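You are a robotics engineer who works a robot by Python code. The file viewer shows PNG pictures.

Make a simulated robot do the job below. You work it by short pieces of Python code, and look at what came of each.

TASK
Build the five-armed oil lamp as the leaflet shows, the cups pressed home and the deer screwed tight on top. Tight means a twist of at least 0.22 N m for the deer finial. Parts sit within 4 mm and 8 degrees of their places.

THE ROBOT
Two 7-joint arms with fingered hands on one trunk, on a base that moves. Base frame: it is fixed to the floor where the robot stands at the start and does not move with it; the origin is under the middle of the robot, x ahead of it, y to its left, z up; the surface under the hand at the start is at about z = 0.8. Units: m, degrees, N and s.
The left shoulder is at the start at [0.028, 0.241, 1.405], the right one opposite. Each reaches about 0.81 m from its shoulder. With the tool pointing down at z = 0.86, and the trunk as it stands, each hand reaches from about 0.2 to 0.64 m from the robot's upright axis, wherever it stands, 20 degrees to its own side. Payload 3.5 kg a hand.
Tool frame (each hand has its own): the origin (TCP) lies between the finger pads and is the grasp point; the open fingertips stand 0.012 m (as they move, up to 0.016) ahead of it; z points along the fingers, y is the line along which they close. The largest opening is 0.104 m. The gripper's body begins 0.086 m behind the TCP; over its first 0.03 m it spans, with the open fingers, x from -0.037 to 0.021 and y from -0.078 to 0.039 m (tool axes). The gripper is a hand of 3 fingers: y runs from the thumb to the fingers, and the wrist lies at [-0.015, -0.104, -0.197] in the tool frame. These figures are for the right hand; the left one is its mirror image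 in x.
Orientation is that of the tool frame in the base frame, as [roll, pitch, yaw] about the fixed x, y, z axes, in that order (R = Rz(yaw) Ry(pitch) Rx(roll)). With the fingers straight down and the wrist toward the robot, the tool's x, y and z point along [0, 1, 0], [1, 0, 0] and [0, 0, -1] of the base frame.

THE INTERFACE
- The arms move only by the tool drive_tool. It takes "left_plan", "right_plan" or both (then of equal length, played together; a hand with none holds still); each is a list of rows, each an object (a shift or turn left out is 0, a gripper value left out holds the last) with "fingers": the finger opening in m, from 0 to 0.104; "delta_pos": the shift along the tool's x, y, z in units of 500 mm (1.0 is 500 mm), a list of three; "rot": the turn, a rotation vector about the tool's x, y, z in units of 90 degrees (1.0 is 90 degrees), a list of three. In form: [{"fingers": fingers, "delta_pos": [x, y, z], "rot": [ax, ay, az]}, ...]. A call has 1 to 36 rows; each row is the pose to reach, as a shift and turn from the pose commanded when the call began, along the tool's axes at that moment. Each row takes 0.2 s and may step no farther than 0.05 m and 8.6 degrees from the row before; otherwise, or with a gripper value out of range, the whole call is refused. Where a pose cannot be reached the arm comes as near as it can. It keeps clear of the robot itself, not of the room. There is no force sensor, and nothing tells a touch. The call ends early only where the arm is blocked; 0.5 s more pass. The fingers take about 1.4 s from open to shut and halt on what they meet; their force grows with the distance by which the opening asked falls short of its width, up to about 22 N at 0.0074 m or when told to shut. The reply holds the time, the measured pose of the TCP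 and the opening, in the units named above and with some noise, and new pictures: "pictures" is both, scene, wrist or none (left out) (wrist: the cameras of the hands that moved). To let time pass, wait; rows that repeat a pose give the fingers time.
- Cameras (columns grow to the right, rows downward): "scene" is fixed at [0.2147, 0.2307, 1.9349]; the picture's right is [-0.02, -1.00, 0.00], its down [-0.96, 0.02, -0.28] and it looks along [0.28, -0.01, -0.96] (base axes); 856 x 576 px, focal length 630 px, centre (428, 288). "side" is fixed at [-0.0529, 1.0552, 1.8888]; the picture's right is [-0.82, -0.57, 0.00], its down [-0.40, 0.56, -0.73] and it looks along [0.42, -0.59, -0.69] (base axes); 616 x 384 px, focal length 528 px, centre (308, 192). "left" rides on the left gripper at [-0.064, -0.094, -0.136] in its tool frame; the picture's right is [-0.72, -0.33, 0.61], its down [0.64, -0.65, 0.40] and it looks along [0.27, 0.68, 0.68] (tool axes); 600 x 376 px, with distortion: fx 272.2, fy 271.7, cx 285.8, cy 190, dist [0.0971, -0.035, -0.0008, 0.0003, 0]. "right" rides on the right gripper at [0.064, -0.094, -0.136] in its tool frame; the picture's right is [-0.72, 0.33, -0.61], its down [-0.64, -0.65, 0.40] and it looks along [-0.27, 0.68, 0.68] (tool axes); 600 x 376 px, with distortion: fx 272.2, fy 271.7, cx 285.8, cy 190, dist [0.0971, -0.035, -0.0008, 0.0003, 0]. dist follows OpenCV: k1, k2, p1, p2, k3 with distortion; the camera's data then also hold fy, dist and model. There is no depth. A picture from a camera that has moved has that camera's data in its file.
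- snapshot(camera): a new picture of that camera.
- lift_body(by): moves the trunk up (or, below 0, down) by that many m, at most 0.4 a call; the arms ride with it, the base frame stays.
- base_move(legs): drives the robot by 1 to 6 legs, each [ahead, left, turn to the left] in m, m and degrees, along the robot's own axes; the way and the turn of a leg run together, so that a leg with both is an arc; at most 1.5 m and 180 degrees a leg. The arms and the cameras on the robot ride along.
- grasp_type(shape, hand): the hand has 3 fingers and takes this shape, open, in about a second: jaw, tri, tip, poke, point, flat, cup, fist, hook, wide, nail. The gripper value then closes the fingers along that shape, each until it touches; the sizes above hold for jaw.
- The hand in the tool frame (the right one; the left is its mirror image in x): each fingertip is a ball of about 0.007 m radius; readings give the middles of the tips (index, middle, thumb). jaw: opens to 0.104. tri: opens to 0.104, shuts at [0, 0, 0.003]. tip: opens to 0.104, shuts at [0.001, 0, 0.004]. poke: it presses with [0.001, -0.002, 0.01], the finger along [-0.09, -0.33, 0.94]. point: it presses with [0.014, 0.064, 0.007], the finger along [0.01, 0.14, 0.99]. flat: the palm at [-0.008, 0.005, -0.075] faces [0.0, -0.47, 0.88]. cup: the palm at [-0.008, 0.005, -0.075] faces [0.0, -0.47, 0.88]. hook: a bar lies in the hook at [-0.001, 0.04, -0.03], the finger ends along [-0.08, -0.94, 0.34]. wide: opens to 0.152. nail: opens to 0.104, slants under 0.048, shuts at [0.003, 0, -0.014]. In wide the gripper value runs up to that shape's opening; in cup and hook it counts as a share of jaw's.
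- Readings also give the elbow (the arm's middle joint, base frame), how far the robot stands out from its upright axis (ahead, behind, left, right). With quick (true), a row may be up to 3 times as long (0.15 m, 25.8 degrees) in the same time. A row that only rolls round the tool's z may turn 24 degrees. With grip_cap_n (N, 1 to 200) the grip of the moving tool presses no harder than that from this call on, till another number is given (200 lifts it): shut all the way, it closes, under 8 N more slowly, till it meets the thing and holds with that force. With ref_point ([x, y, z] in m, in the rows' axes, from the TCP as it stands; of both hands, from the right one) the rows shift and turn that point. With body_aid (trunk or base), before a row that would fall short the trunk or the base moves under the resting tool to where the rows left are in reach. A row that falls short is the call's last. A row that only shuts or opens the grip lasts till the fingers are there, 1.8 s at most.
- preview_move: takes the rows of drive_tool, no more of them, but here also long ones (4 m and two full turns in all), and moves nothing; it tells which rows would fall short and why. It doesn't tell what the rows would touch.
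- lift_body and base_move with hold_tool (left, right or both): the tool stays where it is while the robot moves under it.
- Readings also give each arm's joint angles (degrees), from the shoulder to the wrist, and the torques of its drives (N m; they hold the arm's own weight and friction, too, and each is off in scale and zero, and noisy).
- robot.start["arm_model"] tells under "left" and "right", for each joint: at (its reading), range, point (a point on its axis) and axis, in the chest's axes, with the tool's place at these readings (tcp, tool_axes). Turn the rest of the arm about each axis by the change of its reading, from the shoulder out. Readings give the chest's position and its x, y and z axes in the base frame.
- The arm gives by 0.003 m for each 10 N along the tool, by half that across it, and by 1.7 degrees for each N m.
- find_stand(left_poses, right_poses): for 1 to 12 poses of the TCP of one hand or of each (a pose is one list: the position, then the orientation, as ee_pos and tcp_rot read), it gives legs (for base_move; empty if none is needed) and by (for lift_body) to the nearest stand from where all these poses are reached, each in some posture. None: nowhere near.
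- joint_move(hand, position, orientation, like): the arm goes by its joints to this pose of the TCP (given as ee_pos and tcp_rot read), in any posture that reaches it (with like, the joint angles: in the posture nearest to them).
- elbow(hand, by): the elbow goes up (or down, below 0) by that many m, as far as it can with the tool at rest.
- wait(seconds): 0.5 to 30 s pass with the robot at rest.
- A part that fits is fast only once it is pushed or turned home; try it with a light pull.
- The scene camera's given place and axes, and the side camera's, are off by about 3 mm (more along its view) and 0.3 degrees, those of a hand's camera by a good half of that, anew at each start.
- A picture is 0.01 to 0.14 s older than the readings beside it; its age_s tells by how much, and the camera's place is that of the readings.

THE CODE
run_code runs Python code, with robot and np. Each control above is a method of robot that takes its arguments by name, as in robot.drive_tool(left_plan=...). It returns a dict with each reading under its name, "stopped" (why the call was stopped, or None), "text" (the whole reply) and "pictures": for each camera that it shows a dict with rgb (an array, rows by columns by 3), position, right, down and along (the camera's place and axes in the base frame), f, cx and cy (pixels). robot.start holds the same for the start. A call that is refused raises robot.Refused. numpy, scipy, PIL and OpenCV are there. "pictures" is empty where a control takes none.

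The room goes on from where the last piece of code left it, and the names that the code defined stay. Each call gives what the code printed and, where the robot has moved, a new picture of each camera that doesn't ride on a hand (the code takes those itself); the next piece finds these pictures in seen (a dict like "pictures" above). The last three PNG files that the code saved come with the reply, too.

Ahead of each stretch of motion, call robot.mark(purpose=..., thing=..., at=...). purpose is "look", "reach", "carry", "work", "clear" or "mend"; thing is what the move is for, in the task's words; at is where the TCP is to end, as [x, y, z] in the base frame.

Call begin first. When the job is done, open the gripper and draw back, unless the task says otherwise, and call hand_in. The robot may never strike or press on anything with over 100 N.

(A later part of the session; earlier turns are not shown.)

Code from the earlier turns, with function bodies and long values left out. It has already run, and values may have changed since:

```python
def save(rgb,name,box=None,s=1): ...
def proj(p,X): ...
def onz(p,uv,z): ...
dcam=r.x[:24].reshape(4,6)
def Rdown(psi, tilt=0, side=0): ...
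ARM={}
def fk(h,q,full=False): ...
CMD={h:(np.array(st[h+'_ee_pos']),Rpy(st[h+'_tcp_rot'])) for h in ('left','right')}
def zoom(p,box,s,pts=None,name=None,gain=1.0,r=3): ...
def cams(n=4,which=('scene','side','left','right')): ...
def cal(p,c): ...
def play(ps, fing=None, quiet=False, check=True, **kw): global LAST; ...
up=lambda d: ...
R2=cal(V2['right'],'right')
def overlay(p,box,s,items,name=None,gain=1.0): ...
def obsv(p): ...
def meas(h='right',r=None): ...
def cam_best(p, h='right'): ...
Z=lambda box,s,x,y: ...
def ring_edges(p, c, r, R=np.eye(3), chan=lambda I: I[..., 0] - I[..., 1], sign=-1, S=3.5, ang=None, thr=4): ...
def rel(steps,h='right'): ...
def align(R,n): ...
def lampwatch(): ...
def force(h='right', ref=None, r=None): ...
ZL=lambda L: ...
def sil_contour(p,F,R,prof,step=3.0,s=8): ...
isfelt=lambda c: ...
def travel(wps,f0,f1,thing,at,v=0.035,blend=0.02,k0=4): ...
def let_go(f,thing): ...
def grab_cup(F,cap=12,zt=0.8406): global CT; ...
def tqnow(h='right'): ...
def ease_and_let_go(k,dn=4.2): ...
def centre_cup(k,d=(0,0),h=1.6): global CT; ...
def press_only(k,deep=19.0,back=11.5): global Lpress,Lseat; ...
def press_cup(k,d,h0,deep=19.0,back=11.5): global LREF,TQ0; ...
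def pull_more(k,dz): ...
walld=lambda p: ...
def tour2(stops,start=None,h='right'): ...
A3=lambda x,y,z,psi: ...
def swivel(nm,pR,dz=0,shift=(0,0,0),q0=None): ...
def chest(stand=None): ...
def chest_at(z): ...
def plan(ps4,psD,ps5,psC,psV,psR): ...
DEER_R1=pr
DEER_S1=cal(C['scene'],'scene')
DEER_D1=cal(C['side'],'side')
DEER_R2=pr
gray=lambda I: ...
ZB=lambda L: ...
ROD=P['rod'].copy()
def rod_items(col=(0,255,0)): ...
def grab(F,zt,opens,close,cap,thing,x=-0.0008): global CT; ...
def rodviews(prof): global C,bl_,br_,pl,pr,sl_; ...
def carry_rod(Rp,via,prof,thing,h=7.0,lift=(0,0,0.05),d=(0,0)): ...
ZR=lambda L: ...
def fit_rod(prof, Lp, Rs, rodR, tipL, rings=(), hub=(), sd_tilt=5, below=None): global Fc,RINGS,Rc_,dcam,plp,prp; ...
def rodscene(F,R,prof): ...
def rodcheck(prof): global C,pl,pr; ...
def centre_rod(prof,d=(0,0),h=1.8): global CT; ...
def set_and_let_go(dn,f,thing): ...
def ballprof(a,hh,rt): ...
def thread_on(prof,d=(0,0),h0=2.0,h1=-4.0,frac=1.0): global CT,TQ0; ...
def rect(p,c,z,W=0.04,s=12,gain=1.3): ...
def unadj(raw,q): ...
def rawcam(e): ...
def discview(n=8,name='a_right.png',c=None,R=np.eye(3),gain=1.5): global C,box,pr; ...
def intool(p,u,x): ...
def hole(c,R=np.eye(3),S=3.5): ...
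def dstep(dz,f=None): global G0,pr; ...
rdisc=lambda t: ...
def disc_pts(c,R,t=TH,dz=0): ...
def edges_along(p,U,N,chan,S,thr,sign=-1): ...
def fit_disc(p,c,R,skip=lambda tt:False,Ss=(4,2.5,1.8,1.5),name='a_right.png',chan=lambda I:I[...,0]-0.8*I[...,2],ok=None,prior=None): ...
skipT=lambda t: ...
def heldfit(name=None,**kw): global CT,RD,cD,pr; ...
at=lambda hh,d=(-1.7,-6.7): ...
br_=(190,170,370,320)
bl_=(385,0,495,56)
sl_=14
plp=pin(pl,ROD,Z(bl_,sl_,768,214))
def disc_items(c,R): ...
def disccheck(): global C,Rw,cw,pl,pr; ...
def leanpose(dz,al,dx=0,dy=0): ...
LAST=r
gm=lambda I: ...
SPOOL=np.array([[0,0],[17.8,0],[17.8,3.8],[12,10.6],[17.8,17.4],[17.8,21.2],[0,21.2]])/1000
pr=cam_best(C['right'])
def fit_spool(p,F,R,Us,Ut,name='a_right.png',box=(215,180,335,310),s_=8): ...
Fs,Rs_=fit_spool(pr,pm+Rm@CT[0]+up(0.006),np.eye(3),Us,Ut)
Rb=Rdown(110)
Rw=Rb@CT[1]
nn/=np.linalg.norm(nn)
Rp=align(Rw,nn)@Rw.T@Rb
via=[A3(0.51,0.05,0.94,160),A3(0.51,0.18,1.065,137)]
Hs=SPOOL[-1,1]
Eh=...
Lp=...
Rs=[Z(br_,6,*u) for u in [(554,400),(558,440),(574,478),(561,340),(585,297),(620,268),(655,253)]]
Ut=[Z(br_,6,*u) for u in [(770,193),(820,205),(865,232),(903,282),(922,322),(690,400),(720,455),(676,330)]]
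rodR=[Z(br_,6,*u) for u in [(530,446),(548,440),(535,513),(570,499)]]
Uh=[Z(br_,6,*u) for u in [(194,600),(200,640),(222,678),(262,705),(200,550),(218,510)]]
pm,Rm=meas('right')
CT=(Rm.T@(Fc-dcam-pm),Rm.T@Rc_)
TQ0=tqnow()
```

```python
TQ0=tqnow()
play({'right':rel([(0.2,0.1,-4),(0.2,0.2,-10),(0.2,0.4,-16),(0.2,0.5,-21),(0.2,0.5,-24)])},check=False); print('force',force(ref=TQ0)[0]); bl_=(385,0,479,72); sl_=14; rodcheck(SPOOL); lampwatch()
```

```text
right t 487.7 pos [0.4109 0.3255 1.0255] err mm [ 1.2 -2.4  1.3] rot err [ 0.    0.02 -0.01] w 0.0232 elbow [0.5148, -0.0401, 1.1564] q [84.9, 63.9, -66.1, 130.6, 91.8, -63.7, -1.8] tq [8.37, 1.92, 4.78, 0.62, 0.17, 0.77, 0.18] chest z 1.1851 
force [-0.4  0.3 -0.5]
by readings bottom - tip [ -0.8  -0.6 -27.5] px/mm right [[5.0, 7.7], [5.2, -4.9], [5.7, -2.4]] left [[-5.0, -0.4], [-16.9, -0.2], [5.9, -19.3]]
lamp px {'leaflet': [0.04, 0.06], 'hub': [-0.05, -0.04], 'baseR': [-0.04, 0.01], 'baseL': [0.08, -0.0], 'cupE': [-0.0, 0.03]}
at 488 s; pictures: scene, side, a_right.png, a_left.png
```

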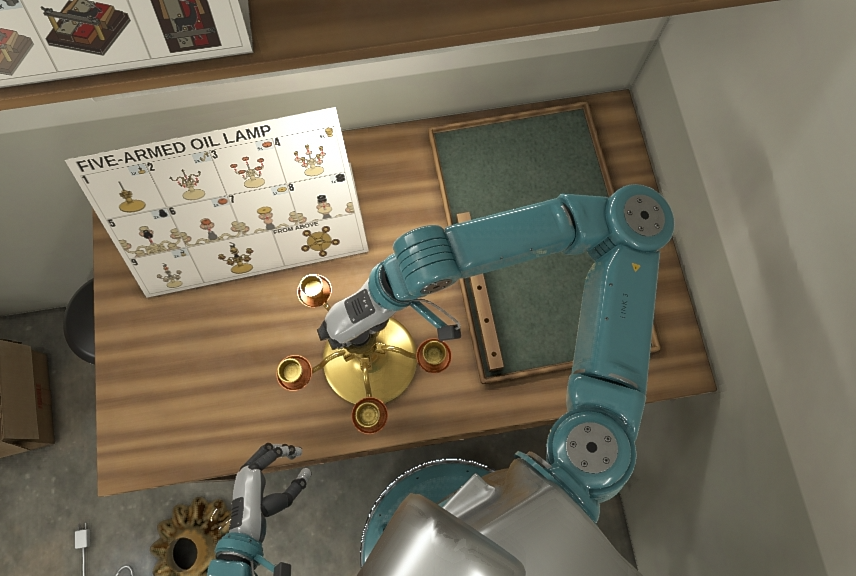

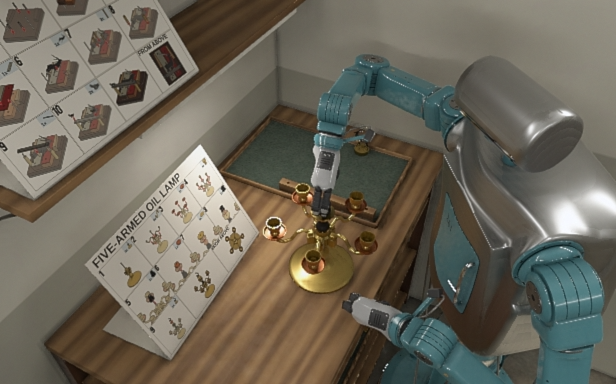

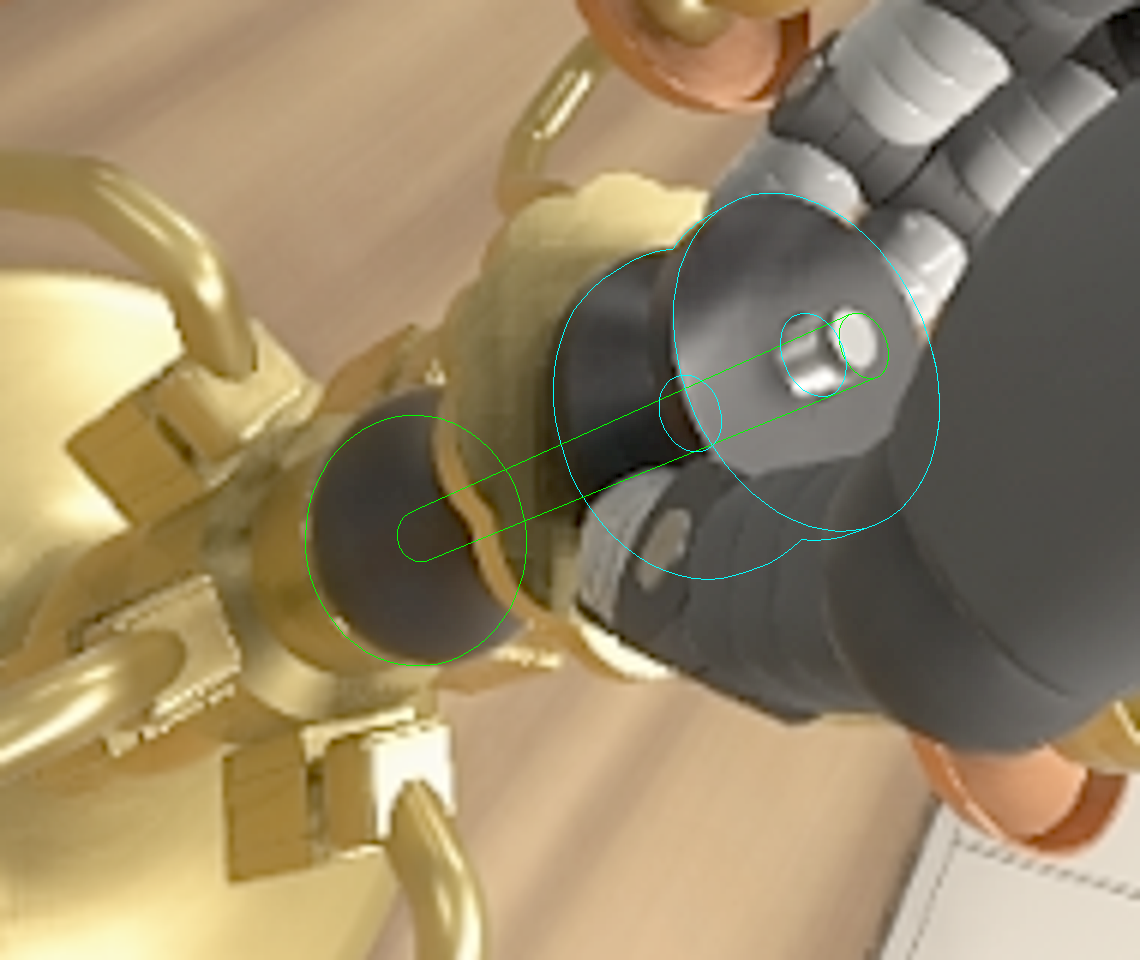

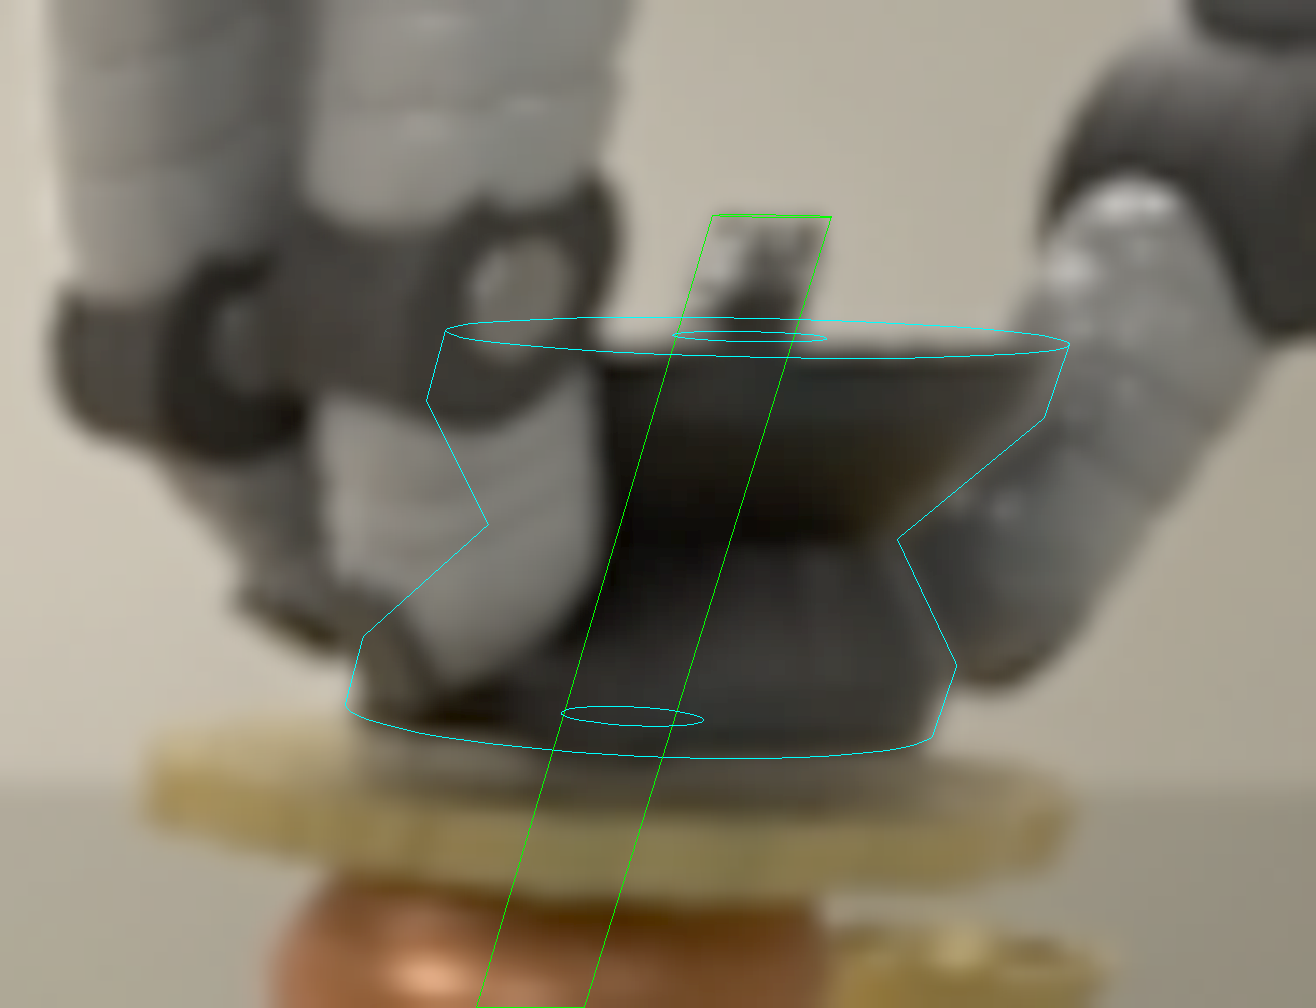

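```python
play({'right':rel([(0,0.2,-1.8),(0,0.2,-3.0)])},check=False); print('force',force(ref=TQ0)[0])
let_go(0.052,'black spool'); print(LAST['right_fingertips'])
C=cams(10); pr=cam_best(C['right']); pl=obsv(C['left']); lampwatch()
q=dict(plp); q['rgb']=pl['rgb']; overlay(q,(365,0,505,100),11,rod_items(),'a_left.png',gain=1.5); zoom(pr,(170,170,350,320),7,name='a_right.png',gain=1.5)
```

```text
right t 488.3 pos [0.4107 0.326  1.0226] err mm [ 1.  -2.   1.3] rot err [ 0.02  0.07 -0.13] w 0.0235 elbow [0.5147, -0.044, 1.1575] q [84.5, 64.0, -66.3, 130.6, 91.5, -63.4, -2.0] tq [8.54, 1.88, 4.59, 0.72, 0.21, 0.6, 0.2] chest z 1.1852 
force [-0.4 -0.5 -0.6]
[[0.0063, 0.033, 0.0041], [-0.0111, 0.0331, 0.0041], [0.0, -0.0345, 0.0032]]
lamp px {'leaflet': [0.03, 0.07], 'hub': [-0.11, -0.08], 'baseR': [-0.05, 0.03], 'baseL': [0.02, -0.03], 'cupE': [0.01, -0.08]}
at 490 s; pictures: scene, side, a_left.png, a_right.png
```

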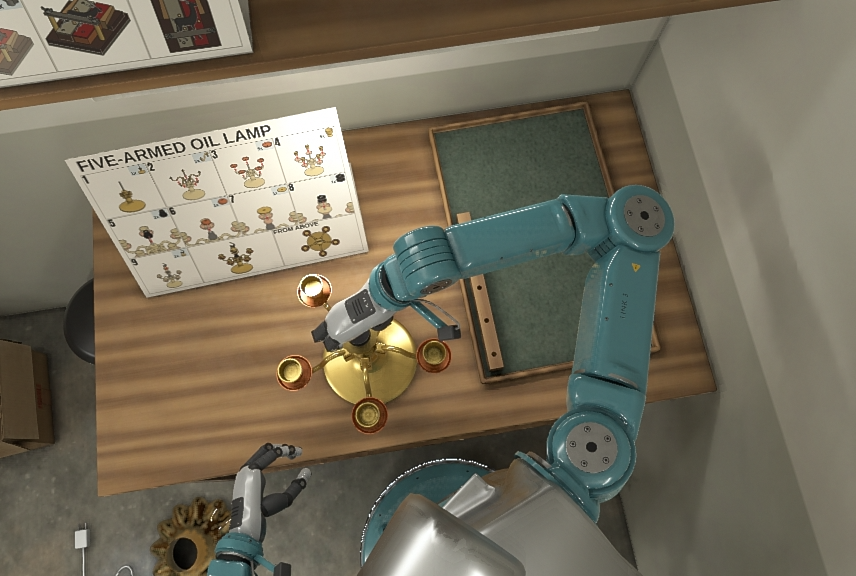

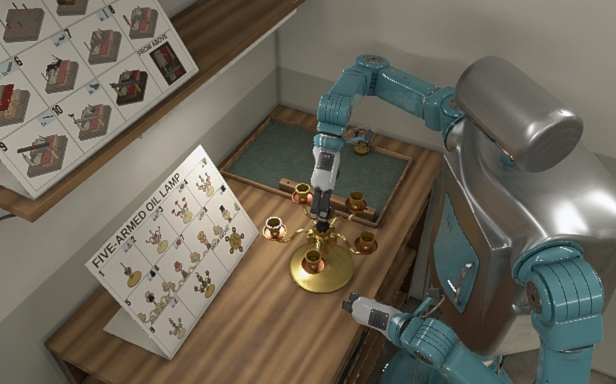

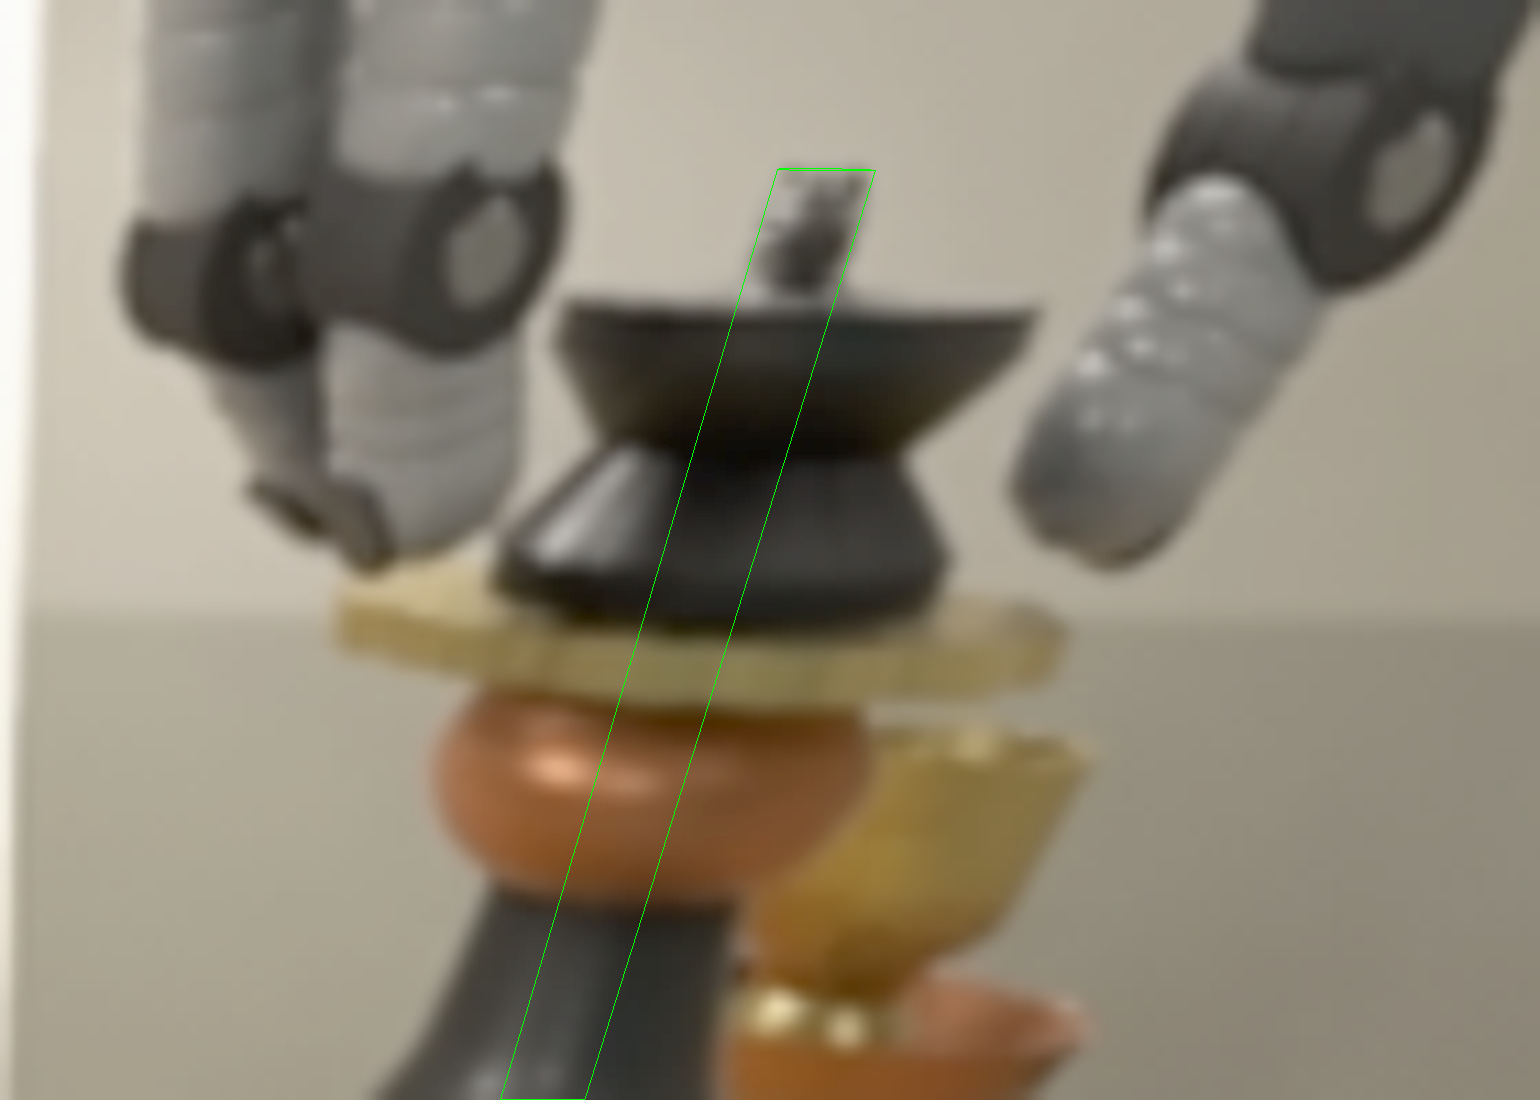

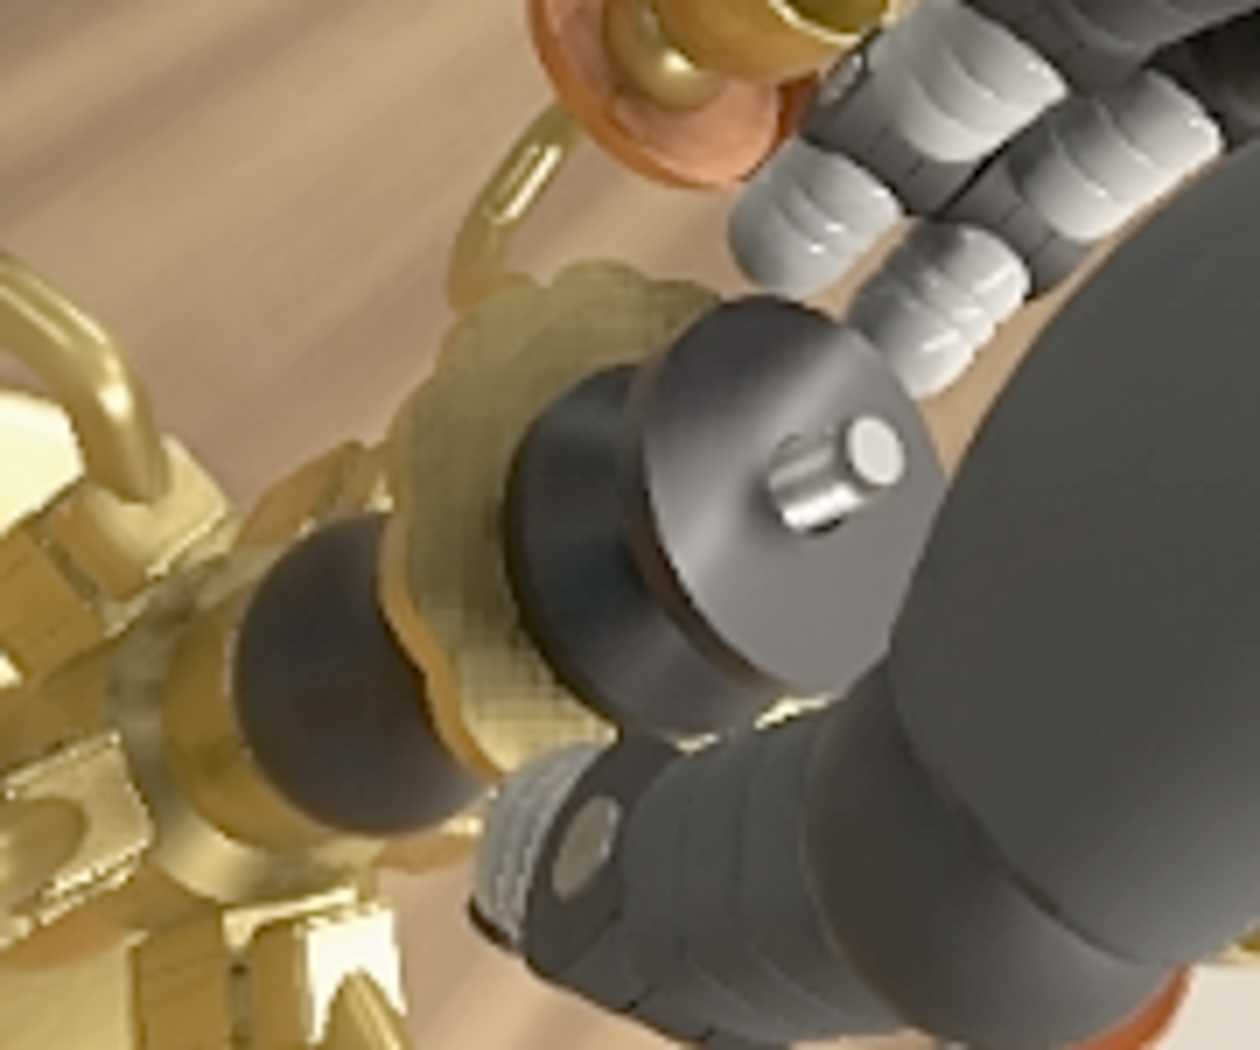

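```python
DEER0=np.array([0.5705,-0.1363,0.8195])
ims=[]
for k in ['DEER_R1','DEER_R2','R2','L0','SPOOL_R1','DISC_R1','SPOOL_R2','N64']:
    p=globals()[k]; us=proj(p,np.array([DEER0,DEER0+up(0.085)])); print(k,us.round(0).tolist(),np.round(p['position'],3))
for k,nm in [('DEER_R1','a_1.png'),('DEER_R2','a_2.png')]:
    save(zoom(globals()[k],(0,0,600,376),3,gain=1.7),nm)
p=R2; u=proj(p,DEER0+up(0.04))[0].astype(int); print(u)
us=proj(cal(C['side'],'side'),DEER0+up(0.04))[0].astype(int)
save(np.hstack([zoom(DEER_D1,(us[0]-22,us[1]-24,us[0]+22,us[1]+24),18,gain=1.7),zoom(R2,(u[0]-60,u[1]-72,u[0]+60,u[1]+72),6,gain=1.7)]),'a_3.png')
```

```text
DEER_R1 [[71.0, 353.0], [106.0, 344.0]] [ 0.556 -0.137  0.999]
DEER_R2 [[127.0, 252.0], [182.0, 193.0]] [ 0.629 -0.135  1.001]
R2 [[412.0, 509.0], [528.0, 544.0]] [0.494 0.163 1.024]
L0 [[612.0, 58.0], [622.0, 2.0]] [0.346 0.169 1.253]
SPOOL_R1 [[205.0, 262.0], [266417.0, -281318.0]] [ 0.498 -0.117  1.001]
DISC_R1 [[466.0, 45.0], [652090196.0, -573933790.0]] [ 0.62  -0.086  0.983]
SPOOL_R2 [[-99.0, 384.0], [-50.0, 322.0]] [ 0.558 -0.105  0.99 ]
N64 [[1488.0, -1201.0], [-996660.0, 1626086.0]] [ 0.614 -0.067  0.967]
[461 525]
at 490 s; pictures: a_1.png, a_2.png, a_3.png
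```

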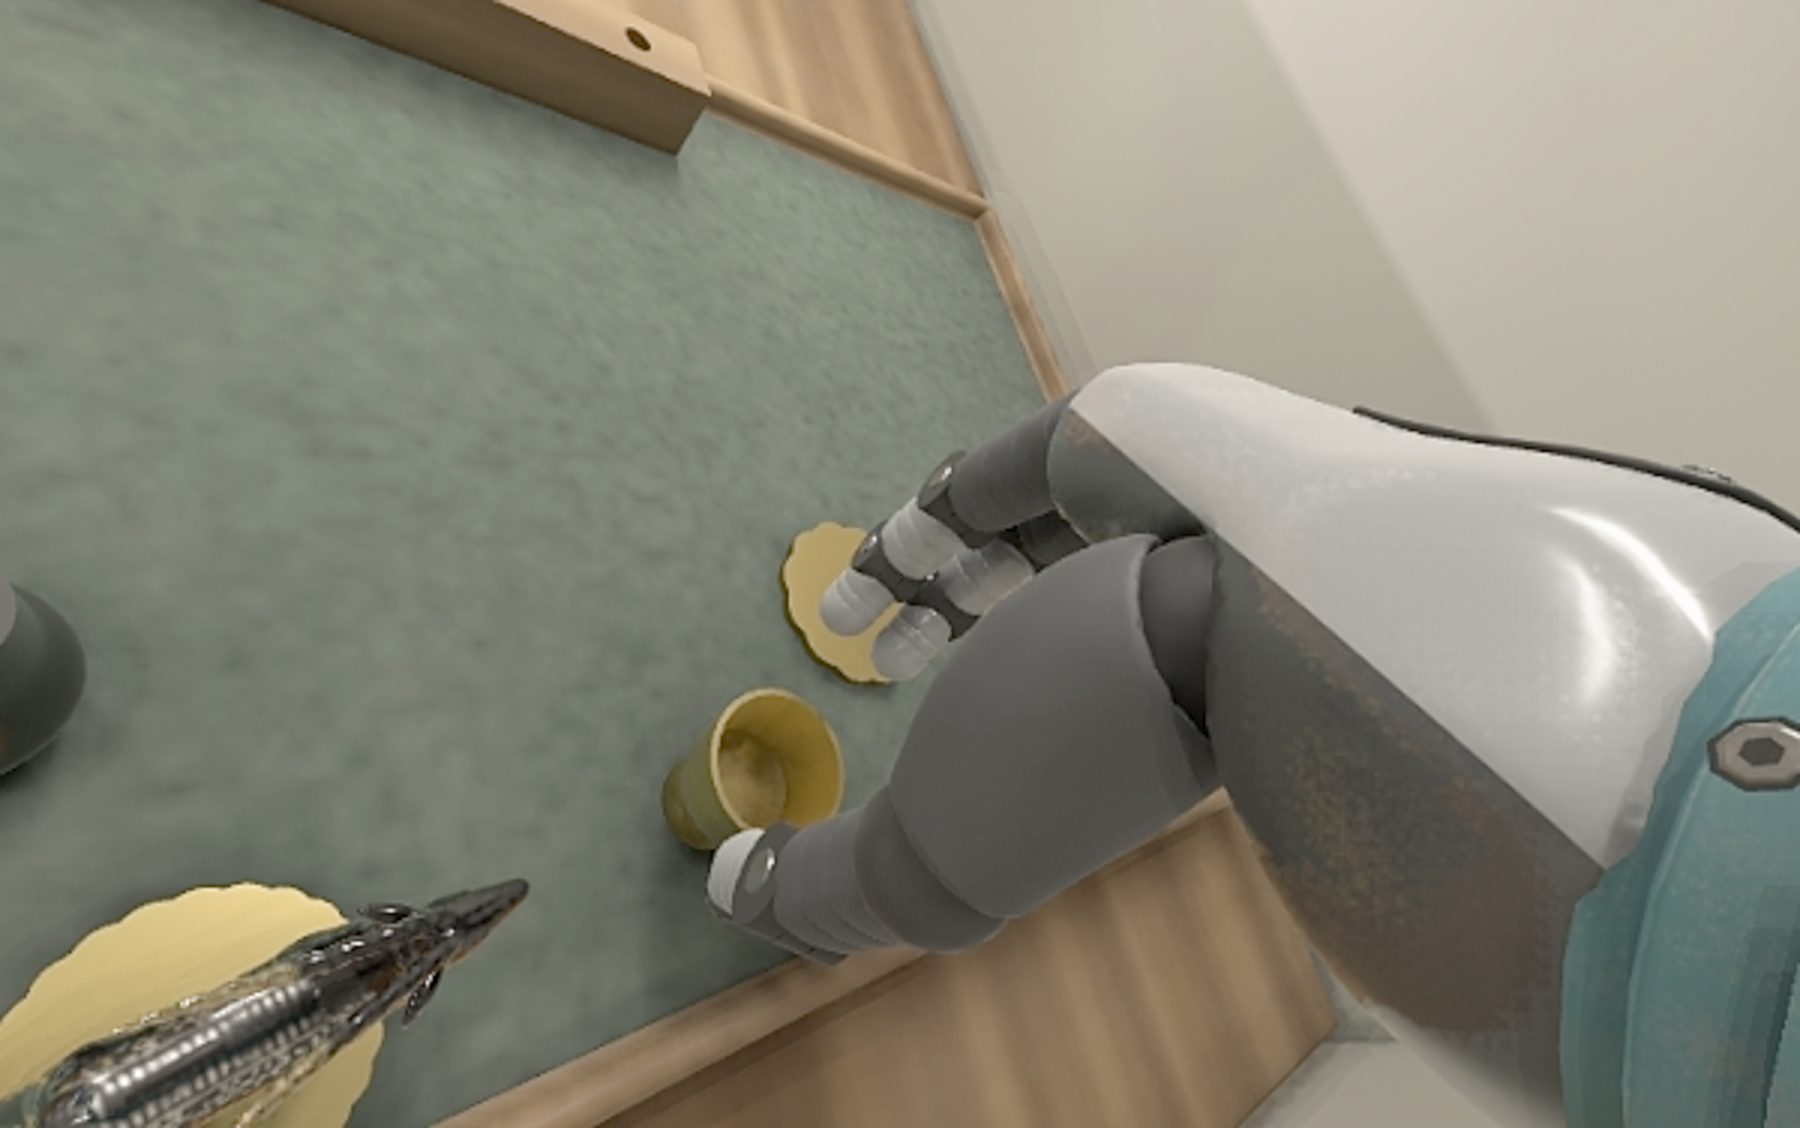

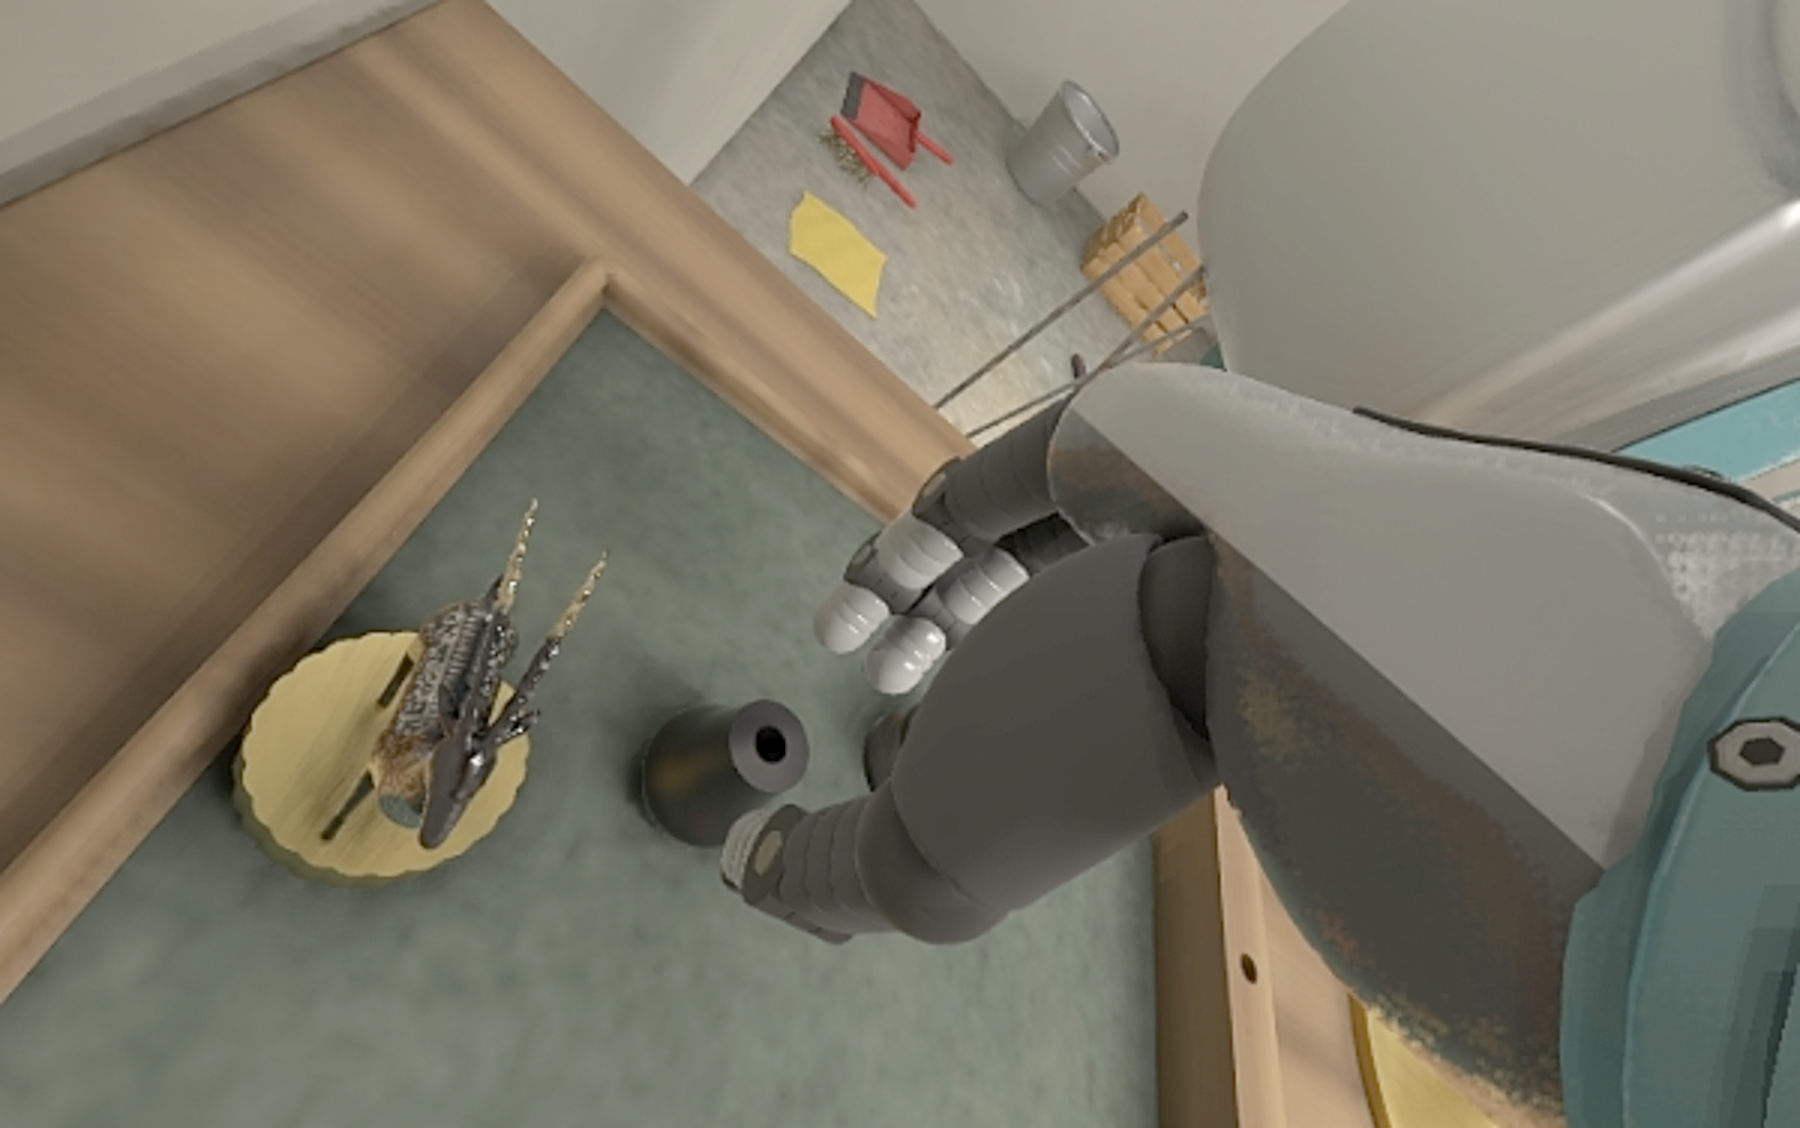

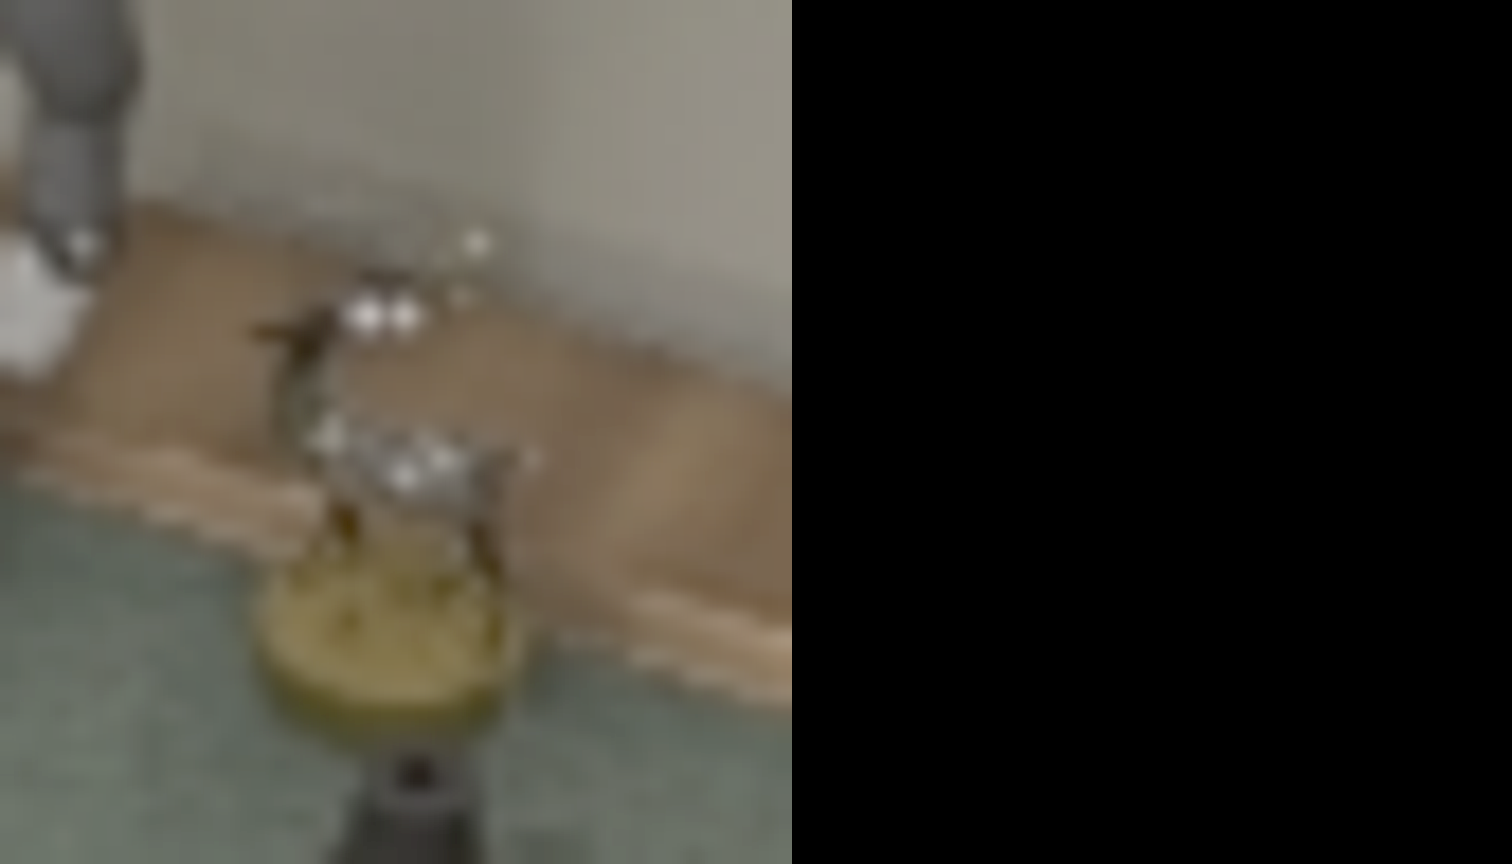

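```python
b1=(0,280,190,376); b2=(70,155,215,300)
zoom(DEER_R1,b1,9,gain=1.9,name='a_1.png'); zoom(DEER_R2,b2,9,gain=1.9,name='a_2.png')
us=proj(DEER_S1,DEER0+up(0.04))[0].astype(int); b3=(us[0]-26,us[1]-24,us[0]+26,us[1]+26)
ud=proj(DEER_D1,DEER0+up(0.04))[0].astype(int); b4=(ud[0]-18,ud[1]-22,ud[0]+18,ud[1]+18)
save(np.hstack([zoom(DEER_S1,b3,16,gain=1.7),zoom(DEER_D1,b4,20,gain=1.7)]),'a_3.png'); print(b3,b4)
m=ARM['right']; q=np.array(LAST['right_joint angles']); pp,RR,pts,axs=fk('right',q,True); print(m['rng'],(RR.T@(pts[6]-pp)),RR.T@axs[6], walld(DEER0))
```

```text
(np.int64(598), np.int64(236), np.int64(650), np.int64(286)) (np.int64(344), np.int64(116), np.int64(380), np.int64(156))
[[ -66.  170.]
 [ -23.  147.]
 [-147.  147.]
 [   2.  144.]
 [-164.  164.]
 [-115.  115.]
 [-172.  172.]] [-0.0151 -0.0714 -0.1533] [-0.      0.6018  0.7986] 0.12489593232528248
at 490 s; pictures: a_1.png, a_2.png, a_3.png
```

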